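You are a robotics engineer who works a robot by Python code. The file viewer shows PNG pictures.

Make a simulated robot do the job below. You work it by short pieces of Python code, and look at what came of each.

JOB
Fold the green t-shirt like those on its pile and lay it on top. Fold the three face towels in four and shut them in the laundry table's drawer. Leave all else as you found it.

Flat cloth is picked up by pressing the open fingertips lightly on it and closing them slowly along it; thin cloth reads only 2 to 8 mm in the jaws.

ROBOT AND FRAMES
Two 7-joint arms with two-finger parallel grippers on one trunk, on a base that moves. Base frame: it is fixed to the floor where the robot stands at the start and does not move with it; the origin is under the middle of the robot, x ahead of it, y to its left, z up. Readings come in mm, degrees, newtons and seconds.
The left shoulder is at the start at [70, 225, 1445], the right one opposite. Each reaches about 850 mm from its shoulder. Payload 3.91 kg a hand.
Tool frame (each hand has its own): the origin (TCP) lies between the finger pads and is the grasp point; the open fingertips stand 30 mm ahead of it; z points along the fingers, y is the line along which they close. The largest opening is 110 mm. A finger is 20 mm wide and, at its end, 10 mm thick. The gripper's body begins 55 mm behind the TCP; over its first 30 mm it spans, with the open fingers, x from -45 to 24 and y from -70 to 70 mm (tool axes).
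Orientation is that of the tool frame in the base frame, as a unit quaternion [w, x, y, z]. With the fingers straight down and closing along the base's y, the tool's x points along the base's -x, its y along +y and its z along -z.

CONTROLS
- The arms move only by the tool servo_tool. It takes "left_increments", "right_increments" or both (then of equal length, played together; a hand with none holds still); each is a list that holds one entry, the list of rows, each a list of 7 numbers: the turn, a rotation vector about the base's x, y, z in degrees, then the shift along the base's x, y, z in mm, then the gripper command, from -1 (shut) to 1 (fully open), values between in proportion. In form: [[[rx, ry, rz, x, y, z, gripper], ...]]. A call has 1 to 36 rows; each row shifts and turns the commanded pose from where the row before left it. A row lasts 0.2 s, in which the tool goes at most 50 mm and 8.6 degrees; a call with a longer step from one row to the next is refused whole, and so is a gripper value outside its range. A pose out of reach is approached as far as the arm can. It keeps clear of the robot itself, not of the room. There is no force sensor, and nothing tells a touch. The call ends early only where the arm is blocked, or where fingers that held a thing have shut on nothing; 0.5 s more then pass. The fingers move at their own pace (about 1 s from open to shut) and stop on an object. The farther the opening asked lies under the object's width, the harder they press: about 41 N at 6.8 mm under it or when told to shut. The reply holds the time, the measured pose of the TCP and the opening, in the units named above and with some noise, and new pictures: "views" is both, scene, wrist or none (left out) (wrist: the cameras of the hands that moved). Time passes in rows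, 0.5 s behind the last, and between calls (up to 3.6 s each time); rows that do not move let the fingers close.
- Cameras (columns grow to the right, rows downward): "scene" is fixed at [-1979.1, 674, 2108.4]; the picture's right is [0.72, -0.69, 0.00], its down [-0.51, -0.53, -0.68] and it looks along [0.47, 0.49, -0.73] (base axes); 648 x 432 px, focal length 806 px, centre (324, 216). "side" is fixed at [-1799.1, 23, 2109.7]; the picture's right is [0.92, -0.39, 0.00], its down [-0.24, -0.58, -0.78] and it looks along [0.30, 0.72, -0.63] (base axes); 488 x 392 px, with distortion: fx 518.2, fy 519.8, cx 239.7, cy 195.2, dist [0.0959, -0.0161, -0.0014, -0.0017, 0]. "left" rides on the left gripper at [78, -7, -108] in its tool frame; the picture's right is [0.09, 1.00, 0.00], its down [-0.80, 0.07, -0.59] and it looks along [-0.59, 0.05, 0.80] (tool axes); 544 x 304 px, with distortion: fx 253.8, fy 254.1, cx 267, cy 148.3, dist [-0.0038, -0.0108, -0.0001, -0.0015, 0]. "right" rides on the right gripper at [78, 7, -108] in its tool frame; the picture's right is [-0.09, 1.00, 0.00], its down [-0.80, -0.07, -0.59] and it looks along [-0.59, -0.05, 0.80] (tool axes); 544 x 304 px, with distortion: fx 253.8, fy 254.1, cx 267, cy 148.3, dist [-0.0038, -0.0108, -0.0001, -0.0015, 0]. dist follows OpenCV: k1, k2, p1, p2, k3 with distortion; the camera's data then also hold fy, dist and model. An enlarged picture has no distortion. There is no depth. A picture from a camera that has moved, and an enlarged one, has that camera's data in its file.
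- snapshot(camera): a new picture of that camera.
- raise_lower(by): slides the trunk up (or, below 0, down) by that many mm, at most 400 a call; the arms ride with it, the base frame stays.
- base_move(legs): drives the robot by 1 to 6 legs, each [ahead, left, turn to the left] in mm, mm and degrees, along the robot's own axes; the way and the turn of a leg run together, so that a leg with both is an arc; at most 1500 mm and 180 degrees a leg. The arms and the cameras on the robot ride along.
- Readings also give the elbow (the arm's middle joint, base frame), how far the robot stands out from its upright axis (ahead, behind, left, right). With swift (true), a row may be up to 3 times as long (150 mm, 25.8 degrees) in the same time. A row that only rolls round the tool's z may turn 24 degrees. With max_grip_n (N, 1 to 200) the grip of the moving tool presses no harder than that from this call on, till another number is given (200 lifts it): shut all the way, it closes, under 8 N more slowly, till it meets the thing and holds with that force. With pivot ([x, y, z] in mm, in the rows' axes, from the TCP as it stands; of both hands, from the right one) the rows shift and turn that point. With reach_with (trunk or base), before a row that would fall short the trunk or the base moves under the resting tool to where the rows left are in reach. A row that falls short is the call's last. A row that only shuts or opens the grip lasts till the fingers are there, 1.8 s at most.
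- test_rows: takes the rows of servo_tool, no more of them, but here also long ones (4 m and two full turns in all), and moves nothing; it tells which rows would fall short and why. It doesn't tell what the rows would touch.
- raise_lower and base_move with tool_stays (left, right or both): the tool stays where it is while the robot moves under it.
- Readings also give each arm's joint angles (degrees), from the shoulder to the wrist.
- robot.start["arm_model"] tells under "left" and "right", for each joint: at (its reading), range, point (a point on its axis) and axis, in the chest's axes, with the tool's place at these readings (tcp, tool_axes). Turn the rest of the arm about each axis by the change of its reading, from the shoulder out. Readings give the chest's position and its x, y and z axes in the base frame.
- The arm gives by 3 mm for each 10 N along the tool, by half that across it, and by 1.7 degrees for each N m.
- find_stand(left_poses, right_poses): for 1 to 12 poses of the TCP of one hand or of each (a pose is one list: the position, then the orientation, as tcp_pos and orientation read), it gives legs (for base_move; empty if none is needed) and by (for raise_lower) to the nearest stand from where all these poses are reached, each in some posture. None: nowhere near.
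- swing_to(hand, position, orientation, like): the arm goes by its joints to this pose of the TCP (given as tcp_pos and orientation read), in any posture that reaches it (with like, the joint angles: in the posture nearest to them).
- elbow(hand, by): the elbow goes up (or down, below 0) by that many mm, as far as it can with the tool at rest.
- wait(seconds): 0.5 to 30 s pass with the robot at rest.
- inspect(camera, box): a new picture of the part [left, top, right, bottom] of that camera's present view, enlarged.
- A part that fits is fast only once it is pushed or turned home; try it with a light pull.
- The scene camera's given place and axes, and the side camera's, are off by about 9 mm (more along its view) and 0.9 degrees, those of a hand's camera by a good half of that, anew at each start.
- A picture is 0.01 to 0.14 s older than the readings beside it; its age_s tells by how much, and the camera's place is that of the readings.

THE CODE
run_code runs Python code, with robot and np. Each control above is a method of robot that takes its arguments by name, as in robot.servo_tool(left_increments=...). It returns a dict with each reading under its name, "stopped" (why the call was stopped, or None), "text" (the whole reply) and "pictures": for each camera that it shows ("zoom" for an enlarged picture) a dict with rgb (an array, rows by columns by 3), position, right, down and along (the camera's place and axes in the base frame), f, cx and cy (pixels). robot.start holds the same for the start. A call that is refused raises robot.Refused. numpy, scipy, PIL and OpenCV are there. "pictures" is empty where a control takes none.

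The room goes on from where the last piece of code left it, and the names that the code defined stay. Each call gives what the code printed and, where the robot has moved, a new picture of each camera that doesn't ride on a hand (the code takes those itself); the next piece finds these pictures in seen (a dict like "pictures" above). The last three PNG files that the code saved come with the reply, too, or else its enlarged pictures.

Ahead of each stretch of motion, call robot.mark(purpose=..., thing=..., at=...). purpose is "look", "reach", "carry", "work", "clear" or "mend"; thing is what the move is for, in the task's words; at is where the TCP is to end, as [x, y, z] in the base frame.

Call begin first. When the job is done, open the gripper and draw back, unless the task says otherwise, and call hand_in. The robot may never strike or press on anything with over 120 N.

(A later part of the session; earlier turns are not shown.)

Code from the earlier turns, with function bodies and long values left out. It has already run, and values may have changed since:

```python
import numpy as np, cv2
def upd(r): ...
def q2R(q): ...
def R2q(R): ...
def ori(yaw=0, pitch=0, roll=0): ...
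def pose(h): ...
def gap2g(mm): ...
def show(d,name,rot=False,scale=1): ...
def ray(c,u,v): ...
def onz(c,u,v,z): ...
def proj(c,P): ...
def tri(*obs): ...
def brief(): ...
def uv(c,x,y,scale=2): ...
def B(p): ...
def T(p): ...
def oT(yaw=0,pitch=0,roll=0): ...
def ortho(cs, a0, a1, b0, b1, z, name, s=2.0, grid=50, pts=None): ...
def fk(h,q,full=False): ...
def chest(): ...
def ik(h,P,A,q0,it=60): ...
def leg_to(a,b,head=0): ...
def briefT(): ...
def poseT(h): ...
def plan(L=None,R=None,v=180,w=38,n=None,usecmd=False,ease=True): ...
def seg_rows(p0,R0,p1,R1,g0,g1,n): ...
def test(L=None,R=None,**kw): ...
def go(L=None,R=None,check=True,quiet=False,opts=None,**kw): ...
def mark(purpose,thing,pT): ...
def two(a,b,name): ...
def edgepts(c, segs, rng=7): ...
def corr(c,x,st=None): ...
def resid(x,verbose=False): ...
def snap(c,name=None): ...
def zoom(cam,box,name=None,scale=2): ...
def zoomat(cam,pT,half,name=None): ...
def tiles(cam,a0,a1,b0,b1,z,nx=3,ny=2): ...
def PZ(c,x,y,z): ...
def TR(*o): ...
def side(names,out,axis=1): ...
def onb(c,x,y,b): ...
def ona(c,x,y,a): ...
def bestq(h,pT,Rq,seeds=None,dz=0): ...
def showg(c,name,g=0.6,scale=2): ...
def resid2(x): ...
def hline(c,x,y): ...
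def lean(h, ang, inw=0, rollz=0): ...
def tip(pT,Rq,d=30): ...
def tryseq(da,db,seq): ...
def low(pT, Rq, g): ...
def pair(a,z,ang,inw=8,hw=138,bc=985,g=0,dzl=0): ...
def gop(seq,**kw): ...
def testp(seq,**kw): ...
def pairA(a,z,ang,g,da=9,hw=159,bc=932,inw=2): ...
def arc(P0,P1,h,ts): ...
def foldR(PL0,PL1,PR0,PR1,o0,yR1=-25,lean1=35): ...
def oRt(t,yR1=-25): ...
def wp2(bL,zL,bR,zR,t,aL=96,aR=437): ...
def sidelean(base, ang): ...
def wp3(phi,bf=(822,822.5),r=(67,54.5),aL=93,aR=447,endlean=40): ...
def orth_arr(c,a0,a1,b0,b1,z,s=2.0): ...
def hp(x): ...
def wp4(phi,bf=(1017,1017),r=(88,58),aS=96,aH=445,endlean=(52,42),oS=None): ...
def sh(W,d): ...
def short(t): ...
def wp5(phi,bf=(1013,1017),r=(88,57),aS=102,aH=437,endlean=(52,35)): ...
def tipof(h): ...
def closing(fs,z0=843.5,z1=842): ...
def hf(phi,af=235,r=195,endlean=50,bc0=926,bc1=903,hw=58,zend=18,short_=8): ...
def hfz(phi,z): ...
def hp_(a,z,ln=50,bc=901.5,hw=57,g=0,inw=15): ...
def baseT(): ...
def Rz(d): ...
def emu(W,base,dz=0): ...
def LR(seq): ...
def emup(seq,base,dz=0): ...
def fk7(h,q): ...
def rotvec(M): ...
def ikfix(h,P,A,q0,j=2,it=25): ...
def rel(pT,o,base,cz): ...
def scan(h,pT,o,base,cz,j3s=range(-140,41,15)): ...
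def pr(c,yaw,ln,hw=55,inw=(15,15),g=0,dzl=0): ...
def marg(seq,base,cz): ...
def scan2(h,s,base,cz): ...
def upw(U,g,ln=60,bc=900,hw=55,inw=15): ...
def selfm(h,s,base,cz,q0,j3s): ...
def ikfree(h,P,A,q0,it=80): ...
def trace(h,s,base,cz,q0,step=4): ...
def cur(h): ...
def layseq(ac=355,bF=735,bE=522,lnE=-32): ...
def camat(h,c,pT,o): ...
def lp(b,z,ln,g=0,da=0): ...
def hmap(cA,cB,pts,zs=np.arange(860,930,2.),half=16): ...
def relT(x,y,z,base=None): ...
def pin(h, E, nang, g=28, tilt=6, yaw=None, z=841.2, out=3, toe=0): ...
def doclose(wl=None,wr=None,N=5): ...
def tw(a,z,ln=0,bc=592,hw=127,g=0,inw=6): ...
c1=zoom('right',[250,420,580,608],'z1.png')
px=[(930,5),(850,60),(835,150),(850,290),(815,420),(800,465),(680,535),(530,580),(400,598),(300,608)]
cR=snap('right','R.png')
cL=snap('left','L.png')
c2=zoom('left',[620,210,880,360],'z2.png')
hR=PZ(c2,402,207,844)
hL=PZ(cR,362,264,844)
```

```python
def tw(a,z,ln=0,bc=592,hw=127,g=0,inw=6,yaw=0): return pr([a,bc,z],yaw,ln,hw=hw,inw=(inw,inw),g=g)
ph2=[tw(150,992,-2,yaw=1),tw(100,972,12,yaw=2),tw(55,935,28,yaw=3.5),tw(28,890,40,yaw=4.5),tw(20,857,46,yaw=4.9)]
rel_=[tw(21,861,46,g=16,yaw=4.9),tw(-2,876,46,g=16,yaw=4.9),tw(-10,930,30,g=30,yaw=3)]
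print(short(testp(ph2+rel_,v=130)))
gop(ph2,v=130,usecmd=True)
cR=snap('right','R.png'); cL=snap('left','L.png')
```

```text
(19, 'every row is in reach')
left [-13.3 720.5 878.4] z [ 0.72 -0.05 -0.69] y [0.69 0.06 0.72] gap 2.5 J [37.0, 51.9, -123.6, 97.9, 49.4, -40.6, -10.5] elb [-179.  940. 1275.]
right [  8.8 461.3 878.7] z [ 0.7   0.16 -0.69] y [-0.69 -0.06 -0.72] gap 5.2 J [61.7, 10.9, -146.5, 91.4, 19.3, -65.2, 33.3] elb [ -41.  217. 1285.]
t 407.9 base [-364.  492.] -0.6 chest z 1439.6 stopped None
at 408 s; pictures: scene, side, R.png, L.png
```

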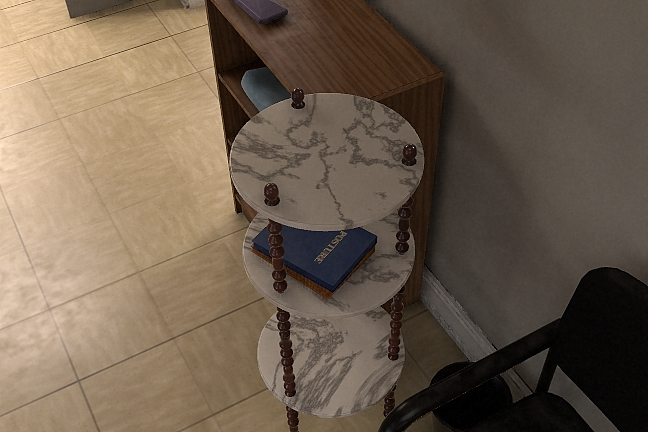

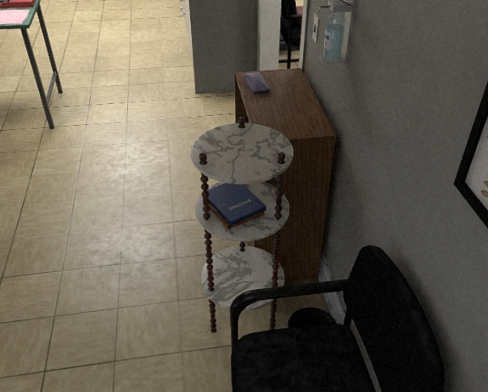

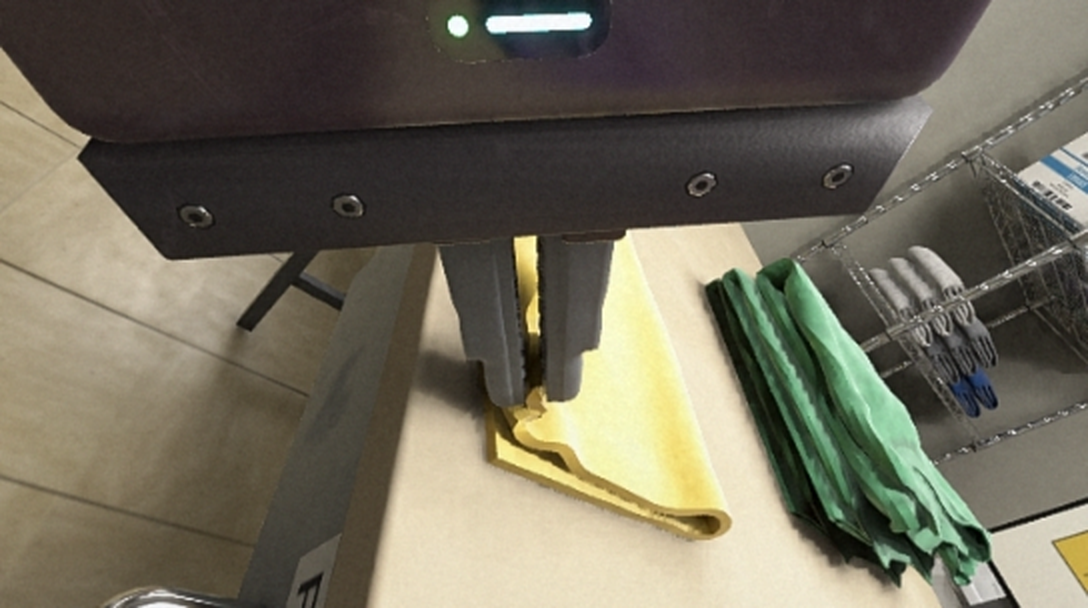

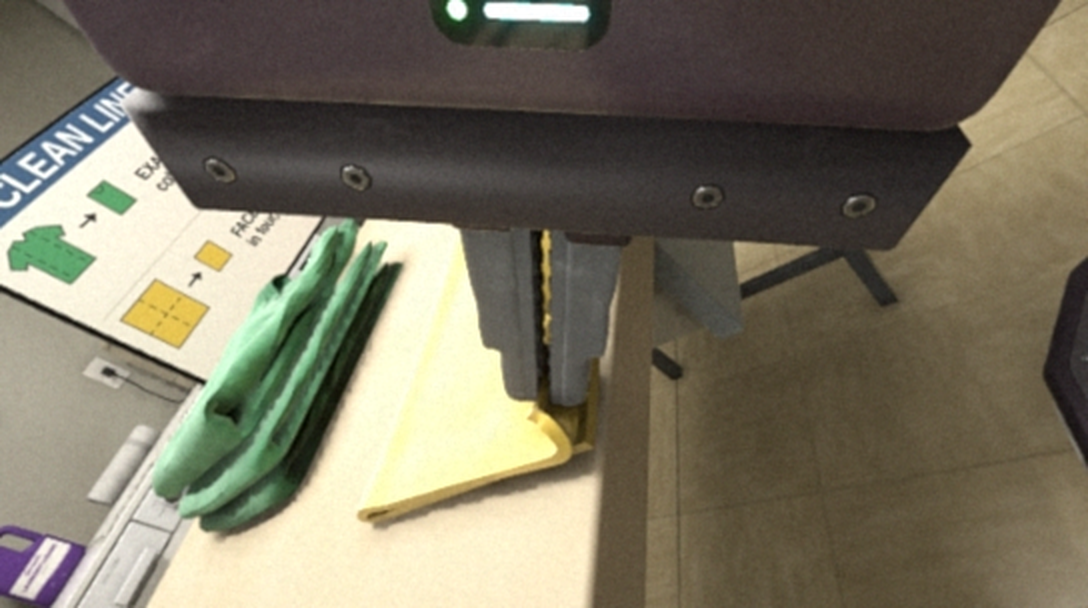

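```python
mark('clear','yellow face towel',rel_[-1][1][0])
gop(rel_[:1],n=[3],quiet=True,usecmd=True)
up_=[tw(-2,876,46,g=16,yaw=4.9),tw(20,950,22,g=34,yaw=3,hw=140)]
gop(up_,v=130)
cR=snap('right','R.png'); cL=snap('left','L.png')
ortho([cR],-30,200,420,770,848,'oa.png',s=2.5,grid=25); ortho([cL],-30,200,420,770,848,'ob.png',s=2.5,grid=25); side(['oa.png','ob.png'],'o1.png',0)
show(cR['rgb'],'R.png',True,2); show(cL['rgb'],'L.png',True,2)
```

```text
left [  1.8 734.4 978.1] z [ 0.38 -0.09 -0.92] y [0.93 0.05 0.37] gap 33.5 J [53.7, 73.1, -102.6, 121.0, -24.1, -38.5, 24.4] elb [-207.  996. 1375.]
right [ 16.1 447.9 977. ] z [ 0.37  0.13 -0.92] y [-0.93 -0.04 -0.37] gap 34.2 J [38.3, 35.6, -79.2, 109.2, -50.1, -58.5, 36.3] elb [-135.  104. 1243.]
t 411.0 base [-364.  492.] -0.6 chest z 1440.4 stopped None
at 411 s; pictures: scene, side, o1.png, R.png, L.png
```

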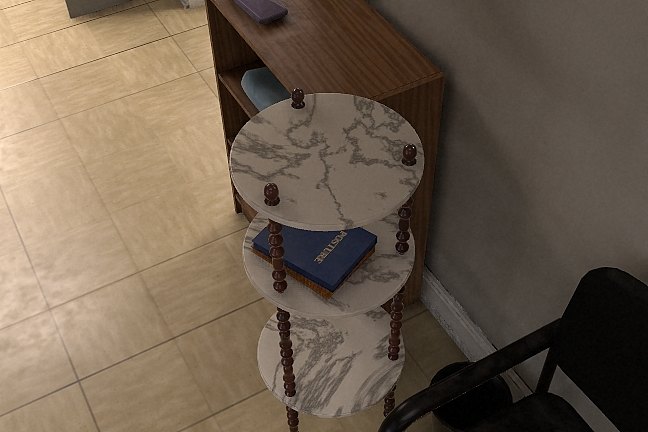

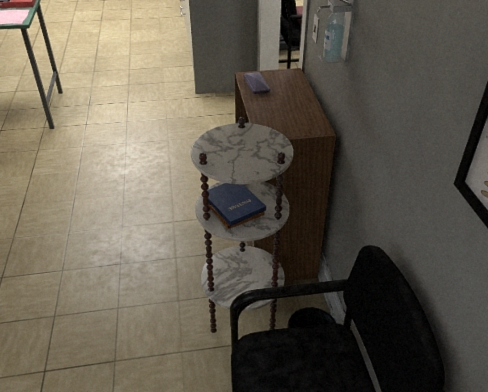

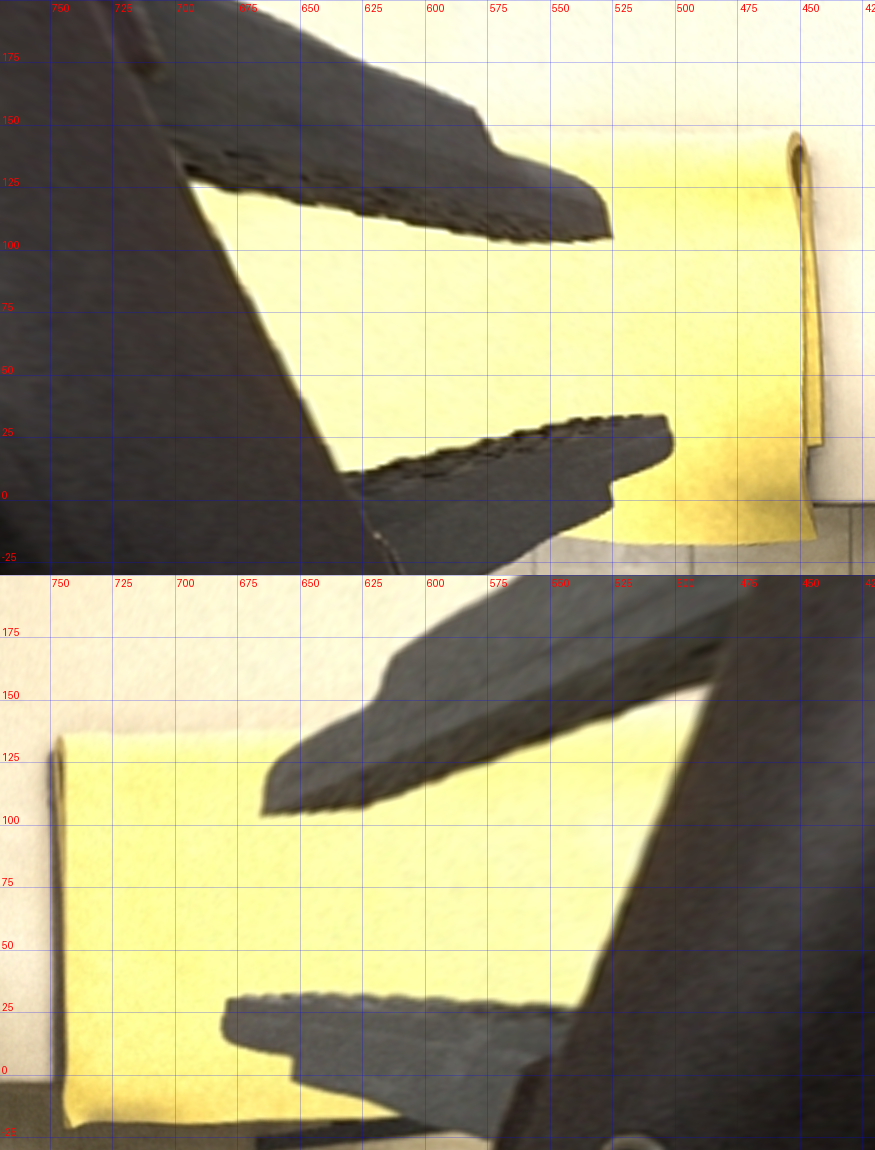

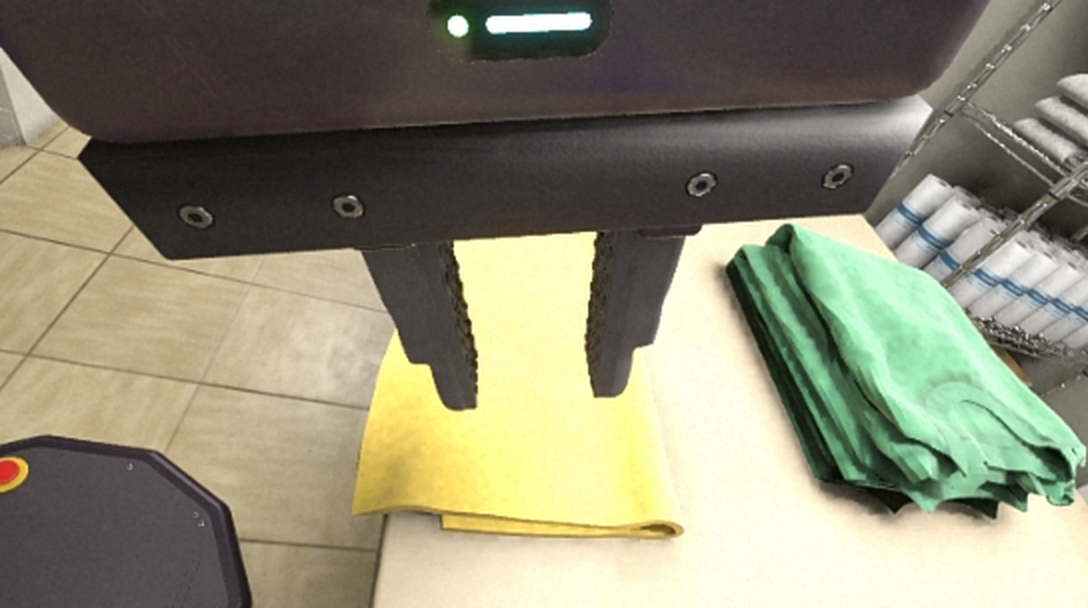

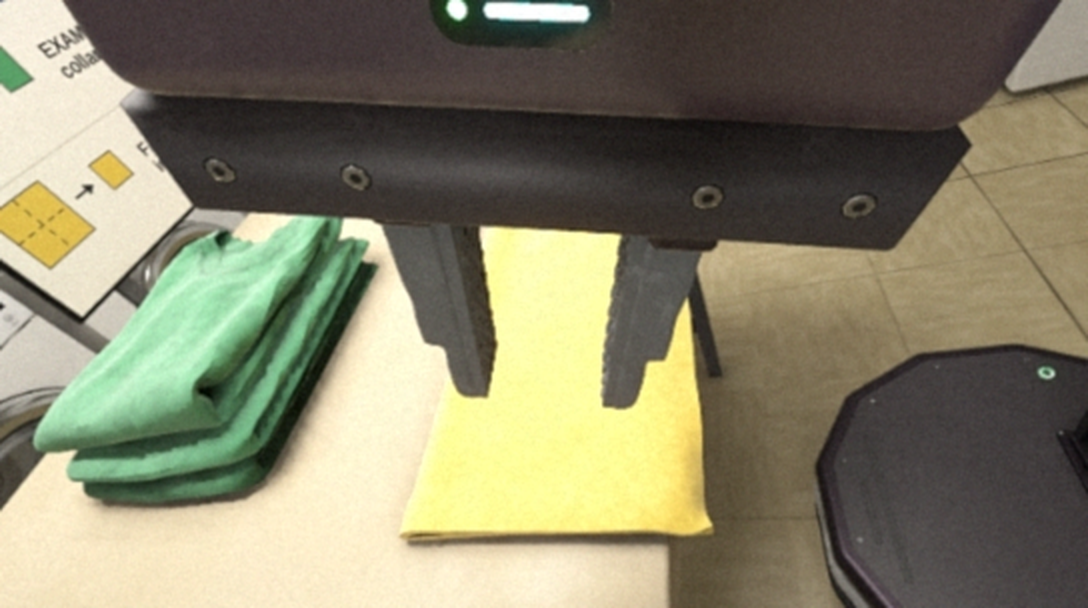

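```python
print(TR((cR,352,513),(cL,690,300)))
print('R corner',PZ(cR,352,513,838),'L corner',PZ(cL,712,530,838),'edge',PZ(cR,378,570,840),PZ(cL,668,570,840),'hemR',PZ(cR,443,520,844))
def loww(Lp,g,ln=55,bc=594,hw=122,inw=4,yaw=0):
    c=np.array([Lp[0],bc,Lp[1]],float)+g/2*np.array([np.cos(np.radians(ln)),0,np.sin(np.radians(ln))])
    return pr(c,yaw,ln,hw=hw,inw=(inw,inw),g=g)
app=[loww((-42,850),40,48),loww((-30,822),40),loww((-6,822),40)]
clo=[loww((-5,833),22),loww((-3,842),8),pr([1,594,846],0,55,hw=122,inw=(4,4),g=0)]
print(short(testp(app+clo,v=130)))
```

```text
(array([ -6.7, 493.9, 723.1]), [6.4, 6.4])
R corner [-15.3 447.6 838. ] L corner [-19.8 739.2 838. ] edge [-7.00e-01  4.25e+02  8.40e+02] [ -1.1 756.3 840. ] hemR [ 23.1 446.1 844. ]
(11, 'every row is in reach')
at 411 s; pictures: scene, side
```

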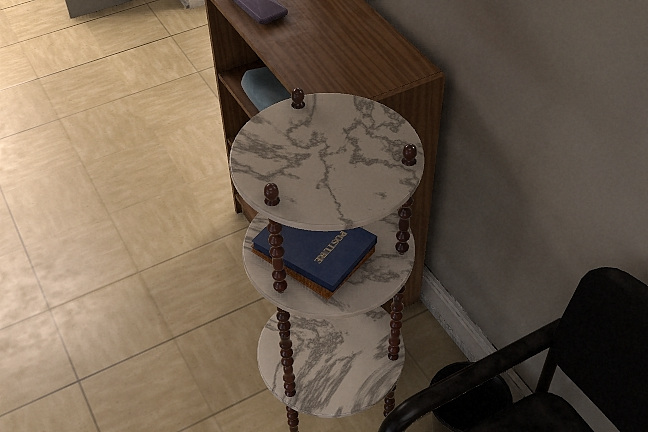

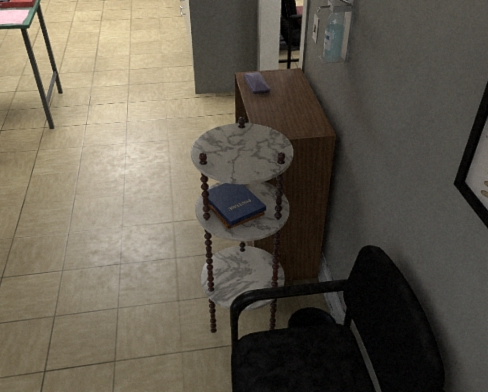

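```python
mark('mend','yellow face towel (even the first fold)',clo[-1][1][0])
app=[loww((-46,850),40,48),loww((-34,820),40),loww((-7,820),40)]
clo=[loww((-6,832),22),loww((-5,841),8),pr([-3,594,845.5],0,55,hw=122,inw=(4,4),g=0)]
gop(app,v=140,quiet=True)
gop(clo+[clo[-1]],n=[2,2,1,2],ease=False,usecmd=True)
c1=zoomat('right',[0,465,846],45,'z1.png'); c2=zoomat('left',[0,722,846],45,'z2.png')
```

```text
left [-27.7 717.6 862.4] z [ 0.82 -0.07 -0.57] y [ 0.57 -0.    0.82] gap 6.0 J [26.6, 45.2, -121.6, 86.4, 65.4, -33.4, -20.4] elb [-198.  915. 1236.]
right [-27.3 470.  862.8] z [ 0.82  0.07 -0.57] y [-0.58 -0.   -0.82] gap 2.5 J [32.5, 11.7, -132.2, 74.1, 68.6, -60.5, -21.2] elb [-147.  217. 1183.]
t 415.0 base [-364.  492.] -0.6 chest z 1440.2 stopped None
at 415 s; pictures: scene, side, z1.png, z2.png
```

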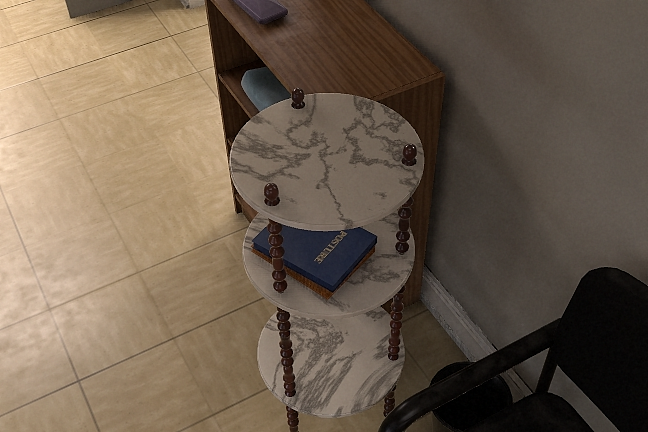

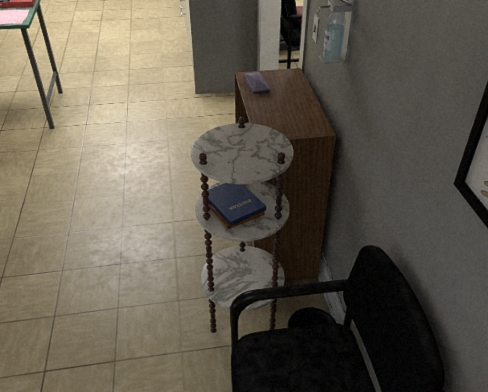

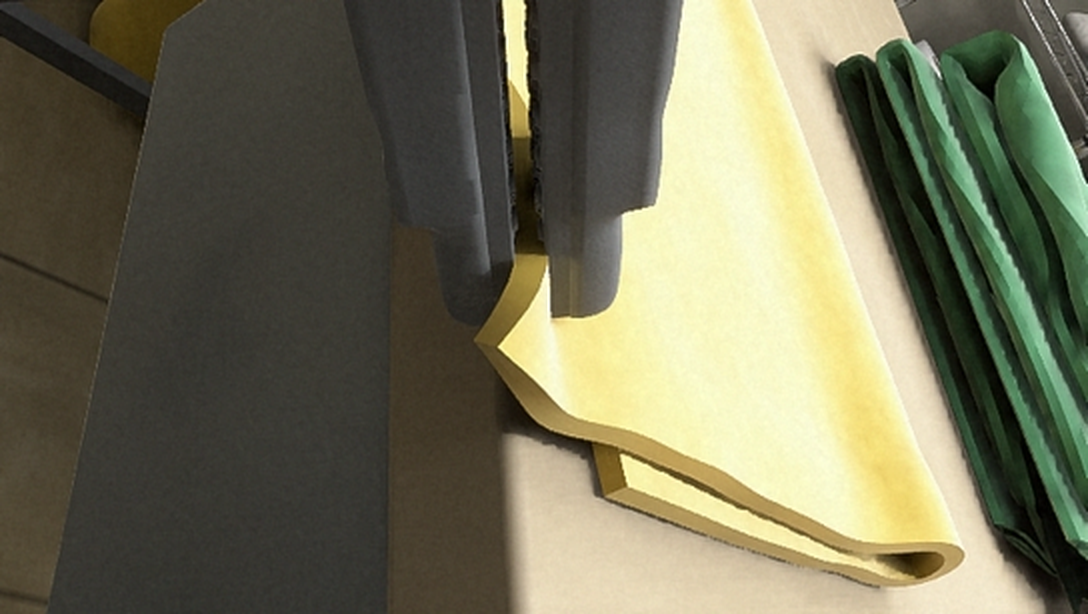

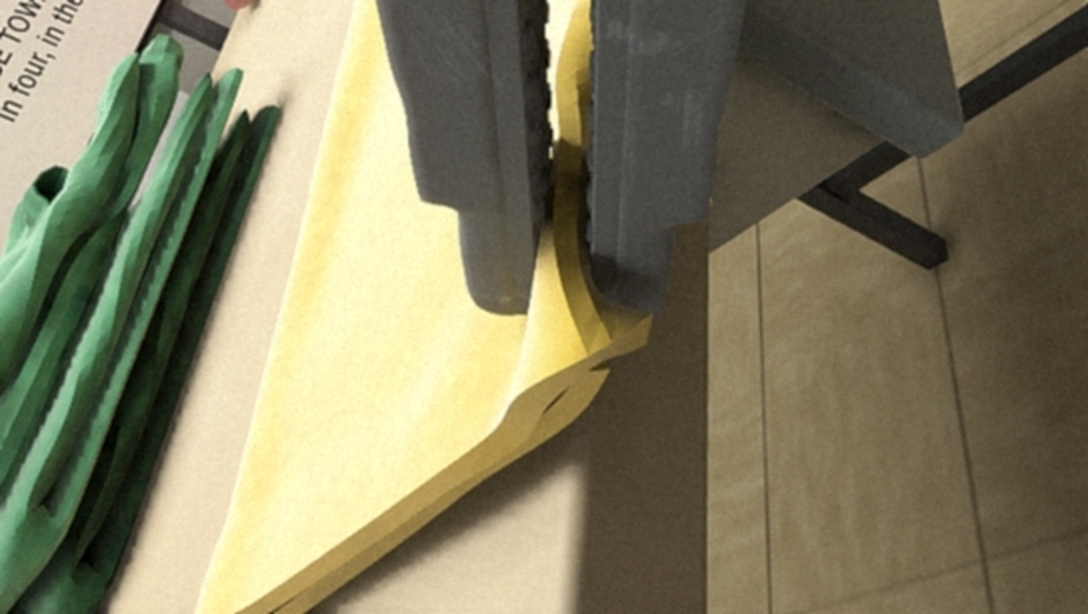

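```python
cL=snap('left','L.png'); cR=snap('right','R.png')
for b_ in [738,742]: print('L top',onb(c2,650,328,b_),'L bot',onb(c2,607,370,b_),'table',onb(c2,582,480,b_))
print('L fold',PZ(c2,205,600,850),'tbl',PZ(c2,582,480,840))
print('R top',onb(c1,485,345,448),'R bot',PZ(c1,625,490,844),'fold',PZ(c1,962,555,847))
```

```text
L top [-27.4 738.  847.2] L bot [-15.3 738.  844.8] table [ 16.2 738.  826.7]
L top [-33.  742.  851.3] L bot [-21.6 742.  849. ] table [  8.  742.  832.1]
L fold [119.5 740.7 850. ] tbl [ -4.2 747.9 840. ]
R top [-22.5 448.  851.2] R bot [ 19.3 443.3 844. ] fold [187.7 469.2 847. ]
at 415 s; pictures: L.png, R.png
```

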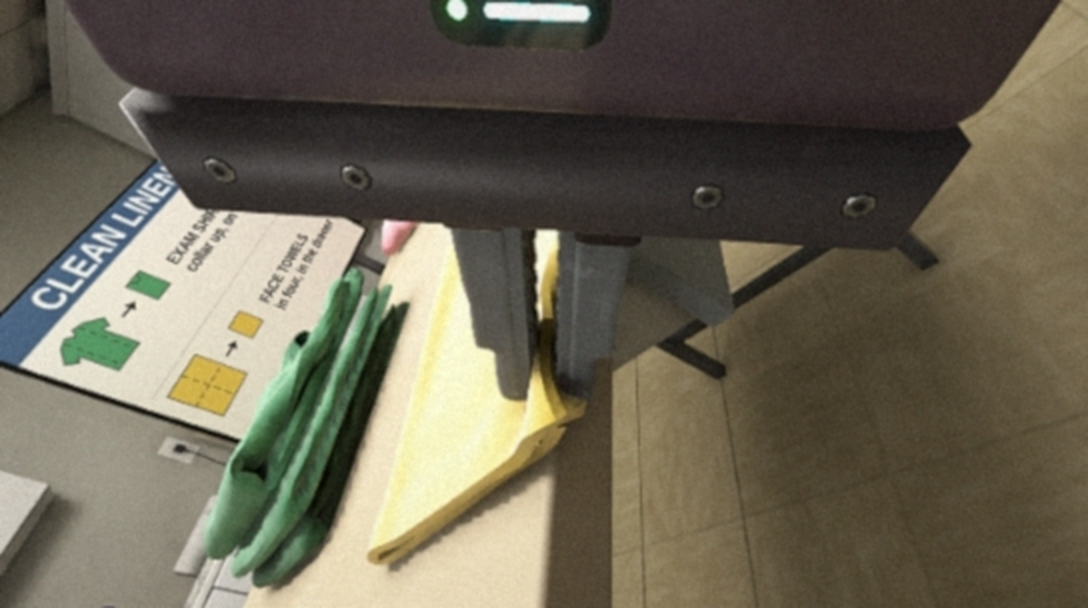

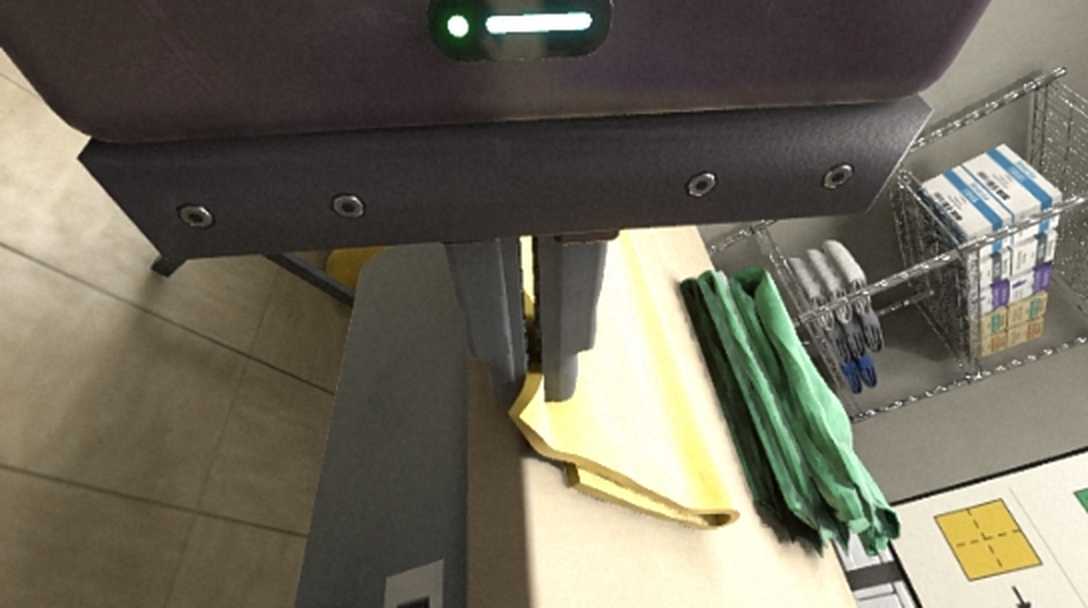

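```python
oLs=lean('left',55,4)
go([(tip([-4,716,843],oLs),oLs,16),(tip([-19,716,841],oLs),oLs,16),(tip([-18,716,844],oLs),oLs,0),(tip([-18,716,844],oLs),oLs,0)],None,n=[3,2,2,2],ease=False)
c2=zoomat('left',[-10,722,846],45,'z2.png')
```

```text
left [-42.8 718.5 861.2] z [ 0.82 -0.07 -0.57] y [ 0.58 -0.    0.82] gap 4.8 J [25.2, 45.5, -121.9, 87.0, 66.9, -33.1, -21.4] elb [-205.  917. 1235.]
right [-27.3 470.  862.8] z [ 0.82  0.07 -0.57] y [-0.58 -0.   -0.82] gap 2.5 J [32.5, 11.7, -132.2, 74.1, 68.6, -60.6, -21.2] elb [-147.  217. 1183.]
t 416.9 base [-364.  492.] -0.6 chest z 1440.2 stopped None
at 417 s; pictures: scene, side, z2.png
```

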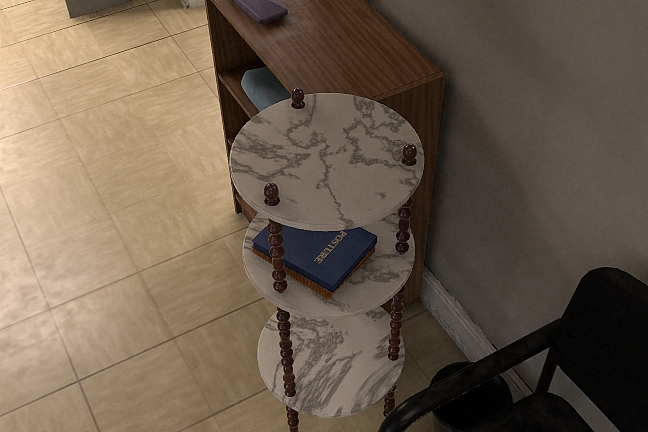

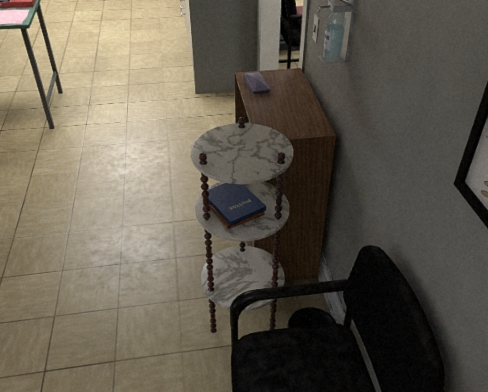

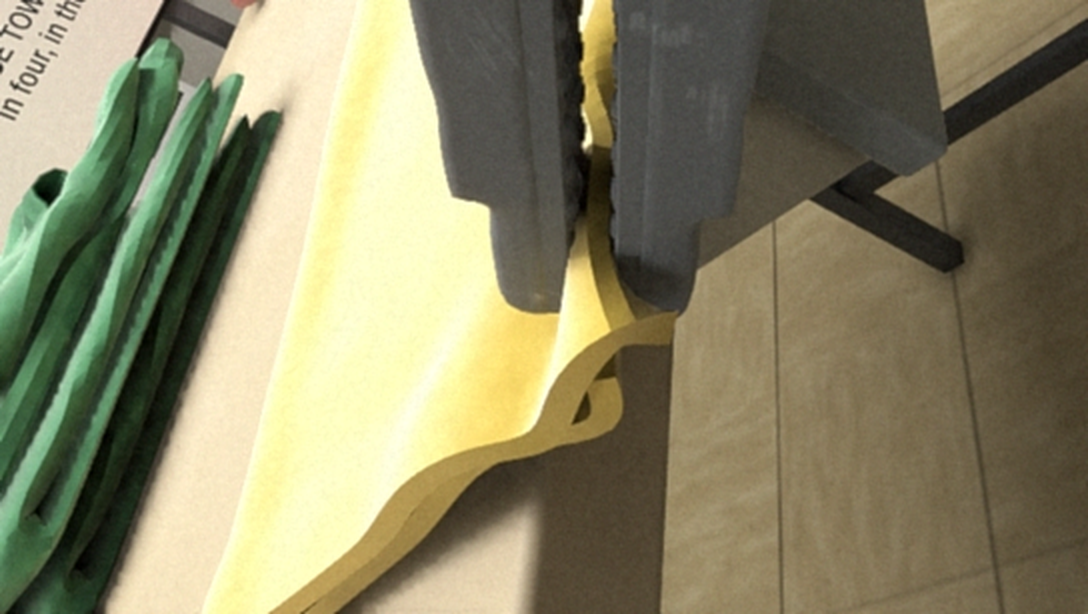

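```python
def lowL(Lp,g,ln=55,b=716):
    o=lean('left',ln,4); c=np.array([Lp[0],b,Lp[1]],float)+g/2*np.array([np.cos(np.radians(ln)),0,np.sin(np.radians(ln))])
    return (tip(c,o),o,g)
go([lowL((-20,838),14),lowL((-22,822),36),lowL((-40,806),46)],None,n=[2,2,2],ease=False)
c2=zoomat('left',[-20,730,835],45,'z2.png')
```

```text
left [-51.7 717.1 842. ] z [ 0.82 -0.07 -0.58] y [ 0.58 -0.    0.82] gap 46.2 J [22.5, 42.7, -121.1, 81.7, 66.9, -32.2, -19.3] elb [-210.  906. 1222.]
right [-27.4 470.  862.8] z [ 0.82  0.07 -0.57] y [-0.58 -0.   -0.82] gap 2.5 J [32.5, 11.7, -132.2, 74.1, 68.6, -60.6, -21.2] elb [-147.  217. 1183.]
t 418.5 base [-364.  492.] -0.6 chest z 1440.3 stopped None
at 419 s; pictures: scene, side, z2.png
```

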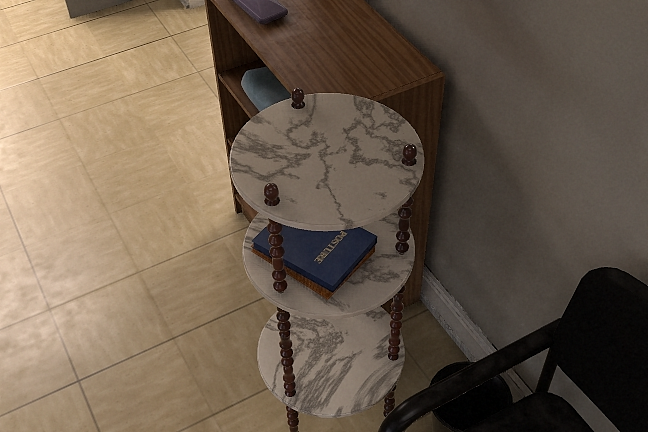

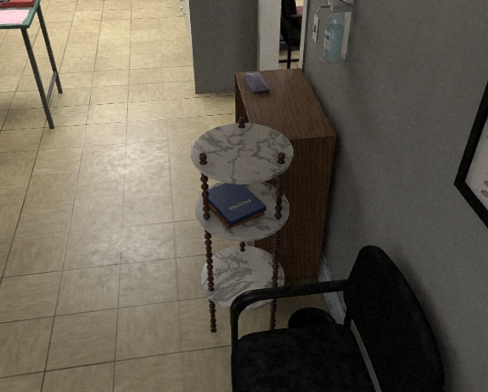

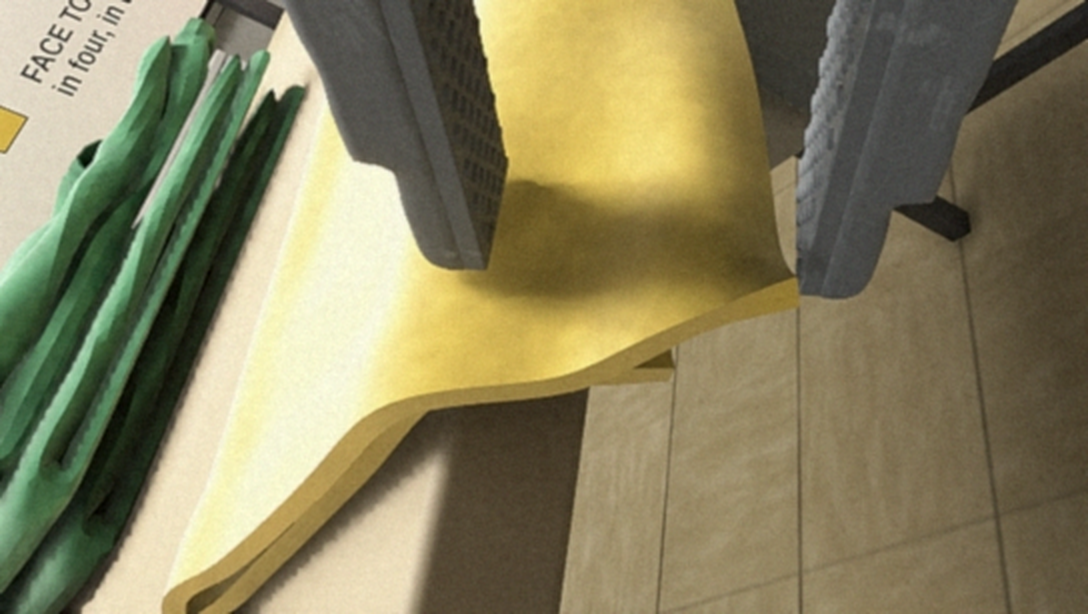

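```python
for b_ in [736,740]: print('top',onb(c2,798,292,b_),'bot',onb(c2,672,373,b_),'bend',onb(c2,400,408,b_),'mid',onb(c2,600,370,b_))
print('top edge at finger',onb(c2,777,240,716),onb(c2,790,275,726), 'lower tip',onb(c2,800,295,726), 'fold',PZ(c2,165,600,850))
```

```text
top [-56.2 736.  818.2] bot [-25.9 736.  816. ] bend [ 17.2 736.  840.5] mid [-18.9 736.  824.2]
top [-61.4 740.  822.7] bot [-32.8 740.  820.7] bend [  7.7 740.  843.7] mid [-26.3 740.  828.4]
top edge at finger [-40.1 716.  808. ] [-46.2 726.  810.7] lower tip [-42.9 726.  805.9] fold [100.8 754.2 850. ]
at 419 s; pictures: none, as the robot has not moved
```

```python
go([lowL((-36,801),46),lowL((-37,822),32),lowL((-39,838),14),(tip([-38,716,845],oLs),oLs,0),(tip([-38,716,845],oLs),oLs,0)],None,n=[2,2,2,2,2],ease=False)
c2=zoomat('left',[-25,725,840],45,'z2.png')
```

```text
left [-62.3 718.4 861.6] z [ 0.82 -0.07 -0.57] y [0.57 0.   0.82] gap 4.0 J [21.1, 45.8, -119.8, 87.2, 69.5, -31.0, -24.1] elb [-219.  918. 1230.]
right [-27.3 470.  862.8] z [ 0.82  0.07 -0.57] y [-0.58 -0.   -0.82] gap 2.5 J [32.5, 11.7, -132.2, 74.1, 68.5, -60.5, -21.2] elb [-147.  217. 1183.]
t 420.6 base [-364.  492.] -0.6 chest z 1440.4 stopped None
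at 421 s; pictures: scene, side, z2.png
```

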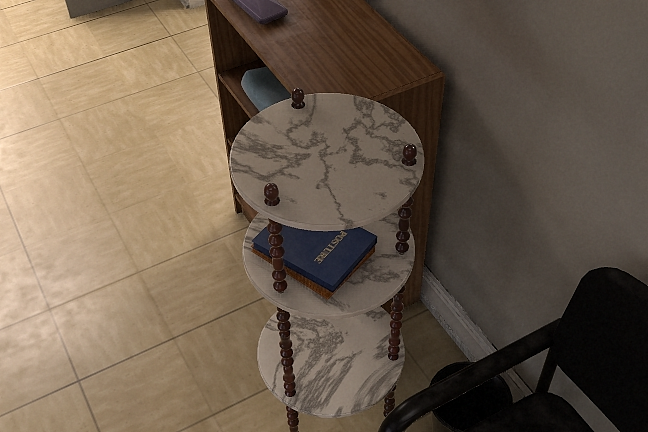

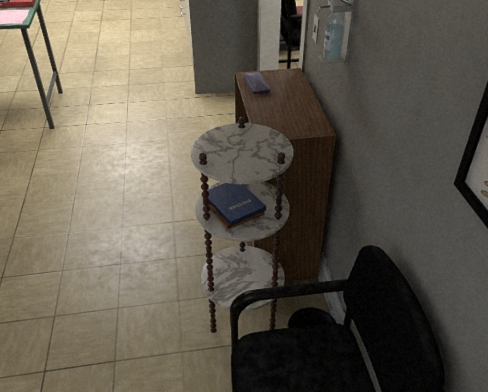

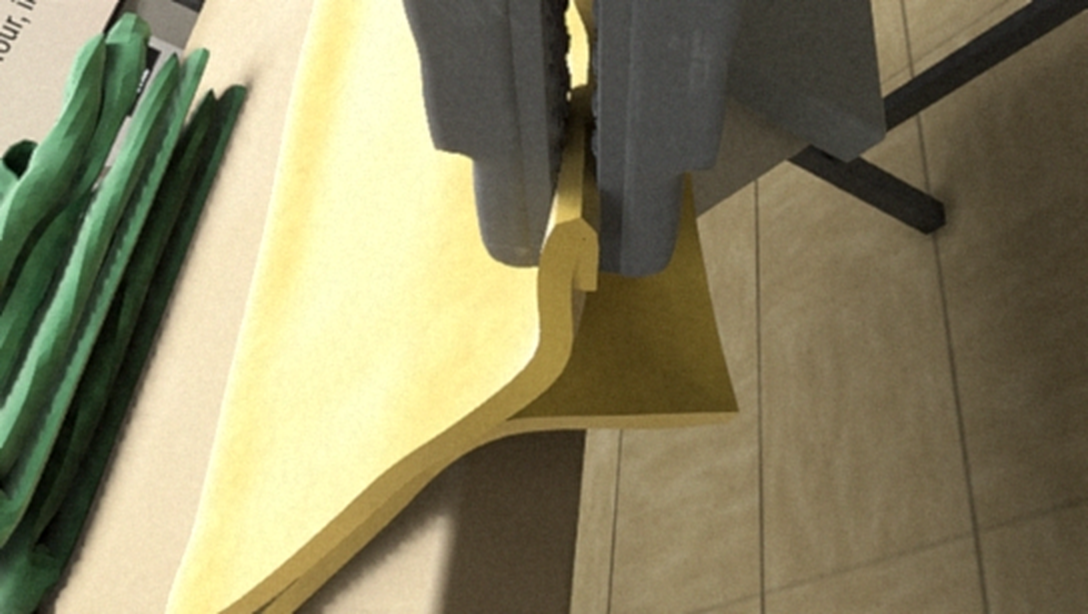

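```python
def tw(a,z,ln=0,bc=594,hw=122,g=0,inw=4,yaw=0): return pr([a,bc,z],yaw,ln,hw=hw,inw=(inw,inw),g=g)
ph1=[tw(-12,885,48,yaw=7),tw(40,975,25,yaw=3),tw(130,1035,0),tw(205,1000,-12)]
print(short(testp(ph1,v=140)))
gop(ph1,v=140)
cR=snap('right','R.png'); cL=snap('left','L.png')
```

```text
(16, [('right', '15, 16', 'the arm would meet the', '21.0')])
NOT RUN 16 right hand would fall short: row 15, 16 (row 15: the arm would meet the robot's body; short by 21.0 mm and 3.0 degrees; another posture of the arm reaches the last pose; with reach_with the robot looks for a place from which the rows are in reach)
Traceback (most recent call last):
  File "code212", line 4, in <module>
    gop(ph1,v=140)
    ~~~^^^^^^^^^^^
  File "code71", line 5, in gop
    def gop(seq,**kw): return go([s[0] for s in seq],[s[1] for s in seq],**kw)
                              ~~^^^^^^^^^^^^^^^^^^^^^^^^^^^^^^^^^^^^^^^^^^^^^^
RuntimeError: out of reach
at 421 s; pictures: scene, side
```

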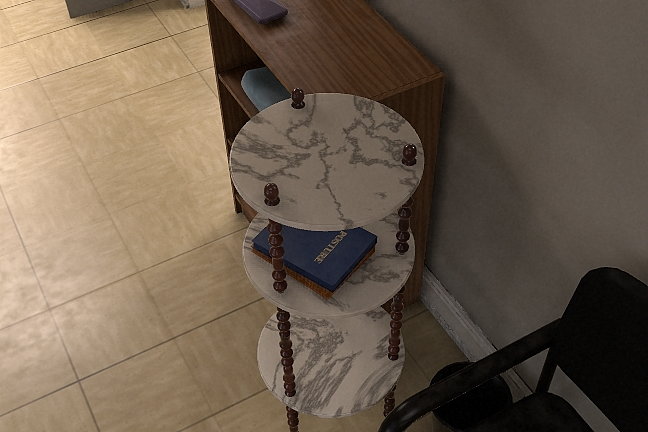

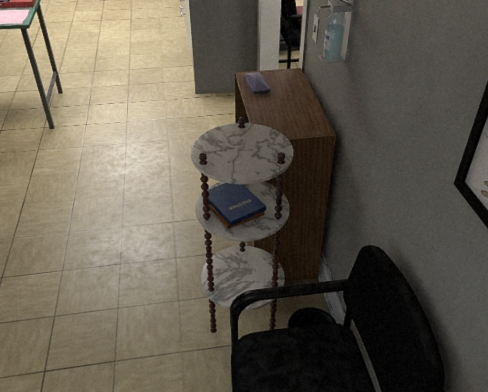

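```python
for ln,iw_ in [(0,6),(5,8),(10,8)]:
    ph1=[tw(-12,885,48,yaw=7),tw(40,975,28,yaw=3),tw(130,1030,10+ln/2,inw=iw_),tw(205,998,ln,inw=iw_)]
    t=short(testp(ph1,v=140)); print(ln,t)
    if isinstance(t[1],str): break
gop(ph1,v=140)
cR=snap('right','R.png'); cL=snap('left','L.png')
```

```text
0 (16, [('right', '14, 15, 16', 'the arm would meet the', '11.0')])
5 (16, [('right', '14, 15, 16', 'the arm would meet the', '20.0')])
10 (15, [('right', '14, 15', 'the arm would meet the', '14.0')])
NOT RUN 15 right hand would fall short: row 14, 15 (row 14: the arm would meet the robot's body; short by 14.0 mm and 1.0 degrees; another posture of the arm reaches the last pose; with reach_with the robot looks for a place from which the rows are in reach)
Traceback (most recent call last):
  File "code213", line 5, in <module>
    gop(ph1,v=140)
    ~~~^^^^^^^^^^^
  File "code71", line 5, in gop
    def gop(seq,**kw): return go([s[0] for s in seq],[s[1] for s in seq],**kw)
                              ~~^^^^^^^^^^^^^^^^^^^^^^^^^^^^^^^^^^^^^^^^^^^^^^
RuntimeError: out of reach
at 421 s; pictures: scene, side
```

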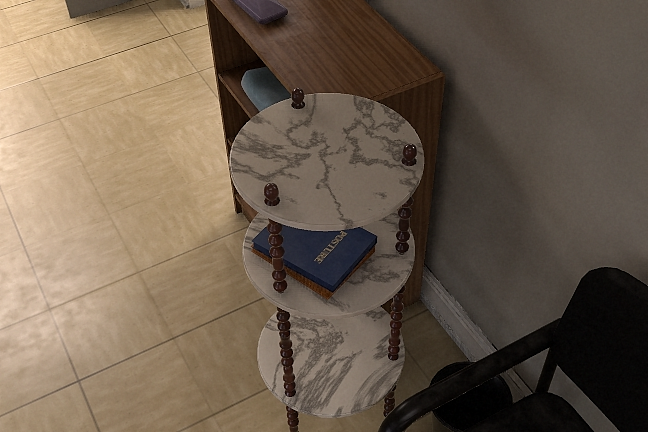

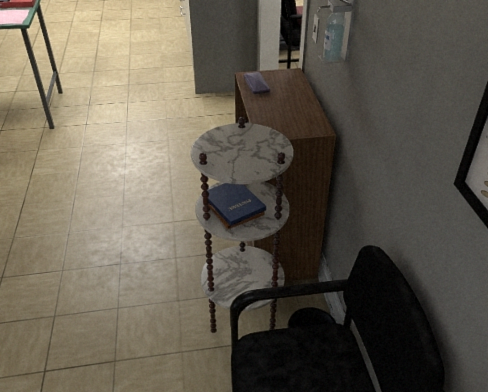

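```python
gop([tw(-12,885,48,yaw=7),tw(40,965,32,yaw=3)],v=140)
upd(robot.elbow(hand='right',by=200)); briefT()
ph1=[tw(130,1030,6),tw(205,998,-8)]
print(short(testp(ph1,v=140)))
gop(ph1,v=140)
cR=snap('right','R.png'); cL=snap('left','L.png')
```

```text
left [ 17.6 716.9 989.9] z [ 0.53 -0.04 -0.85] y [0.85 0.05 0.53] gap 4.0 J [42.6, 71.4, -96.3, 123.0, -6.6, -49.3, 10.2] elb [-213.  992. 1355.]
right [ 30.6 469.4 989.8] z [ 0.53  0.09 -0.84] y [-0.84 -0.05 -0.53] gap 2.5 J [23.0, 33.8, -75.9, 111.2, 0.3, -70.8, -15.0] elb [-189.  113. 1203.]
t 423.1 base [-364.  492.] -0.6 chest z 1440.2 stopped None
left [ 17.3 717.1 989.7] z [ 0.53 -0.04 -0.85] y [0.85 0.05 0.53] gap 4.0 J [42.5, 71.3, -96.4, 123.0, -6.2, -49.4, 9.9] elb [-213.  992. 1355.]
right [ 30.8 469.3 990.1] z [ 0.53  0.1  -0.84] y [-0.84 -0.04 -0.53] gap 2.5 J [84.6, 10.0, -131.1, 108.8, -45.7, -50.1, 87.0] elb [1.00e+00 2.25e+02 1.40e+03]
t 425.5 base [-364.  492.] -0.6 chest z 1440.9 stopped None
(9, 'every row is in reach')
left [ 210.   717.6 1027.2] z [-0.14 -0.07 -0.99] y [ 0.99 -0.   -0.14] gap 4.0 J [79.2, 26.0, -101.5, 51.3, -76.1, 9.5, 26.8] elb [ -17.  827. 1384.]
right [ 209.2  469.4 1027. ] z [-0.14  0.07 -0.99] y [-0.99 -0.    0.14] gap 2.5 J [84.1, -6.6, -123.1, 38.2, -65.7, 29.2, 50.4] elb [-1.000e+00  3.140e+02  1.398e+03]
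t 428.8 base [-364.  492.] -0.6 chest z 1439.3 stopped None
at 429 s; pictures: scene, side, R.png, L.png
```

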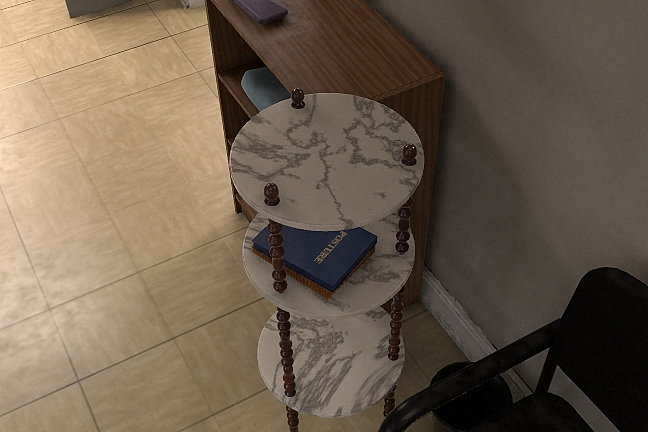

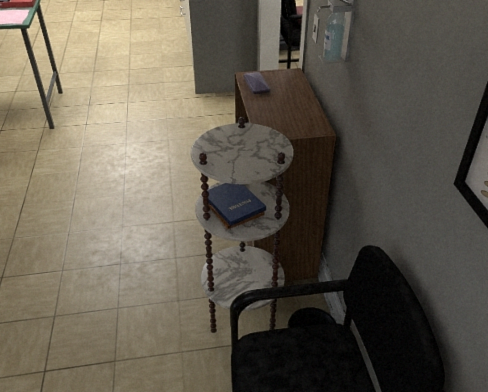

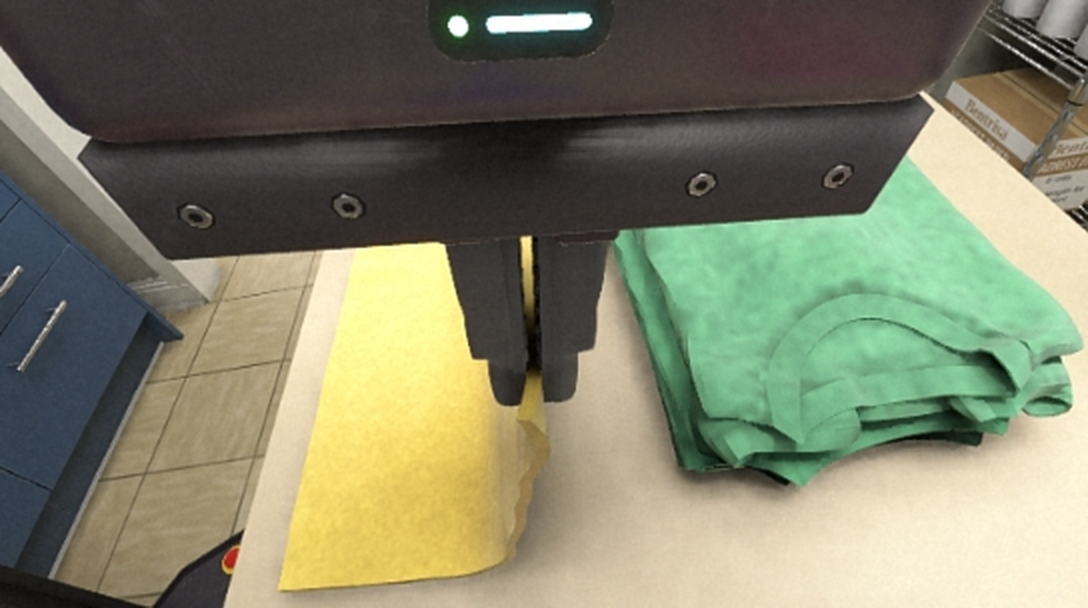

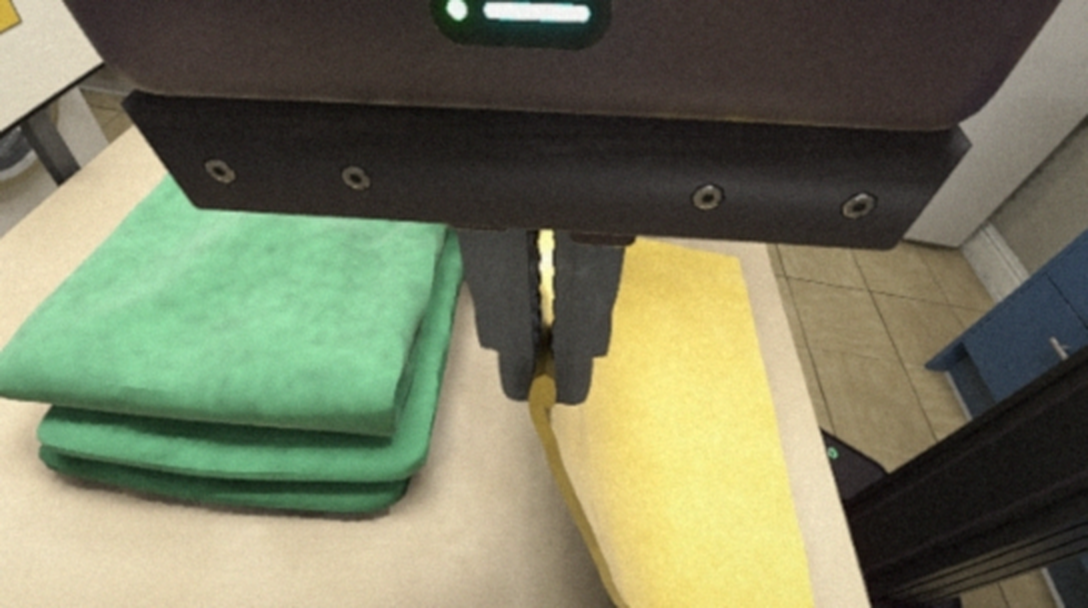

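```python
print(PZ(cR,280,586,844),PZ(cL,738,258,844),PZ(cR,322,400,844),PZ(cL,772,420,844),PZ(cR,355,252,844),PZ(cL,810,602,844))
print('sides',PZ(cR,460,574,844),PZ(cL,650,241,846))
```

```text
[ 36.8 461.7 844. ] [ 36.2 463.3 844. ] [ 37.3 579.4 844. ] [ 37.9 623.6 844. ] [ 36.7 730.8 844. ] [ 39.  733.9 844. ]
sides [138.9 455.5 844. ] [116.6 462.7 846. ]
at 429 s; pictures: none, as the robot has not moved
```

```python
mark('work','yellow face towel (fold in half)',tw(63,857,50,bc=606)[1][0])
ph2=[tw(175,985,0,bc=600),tw(130,965,16,bc=604),tw(90,925,32,bc=606),tw(70,885,44,bc=606,yaw=-1),tw(63,857,50,bc=606,yaw=-1.4)]
print(short(testp(ph2,v=130)))
gop(ph2,v=130,usecmd=True)
cR=snap('right','R.png'); cL=snap('left','L.png')
```

```text
(12, 'every row is in reach')
left [ 42.9 730.8 876.5] z [ 0.76 -0.09 -0.64] y [ 0.64 -0.02  0.77] gap 4.0 J [43.1, 50.1, -125.6, 91.0, 44.7, -35.3, -7.2] elb [-158.  934. 1283.]
right [ 36.9 482.3 875.8] z [ 0.76  0.05 -0.64] y [-0.64  0.01 -0.76] gap 2.5 J [64.1, -2.5, -144.8, 82.7, -20.6, -69.4, 76.3] elb [ -32.  288. 1295.]
t 432.4 base [-364.  492.] -0.6 chest z 1440.1 stopped None
at 432 s; pictures: scene, side, R.png, L.png
```

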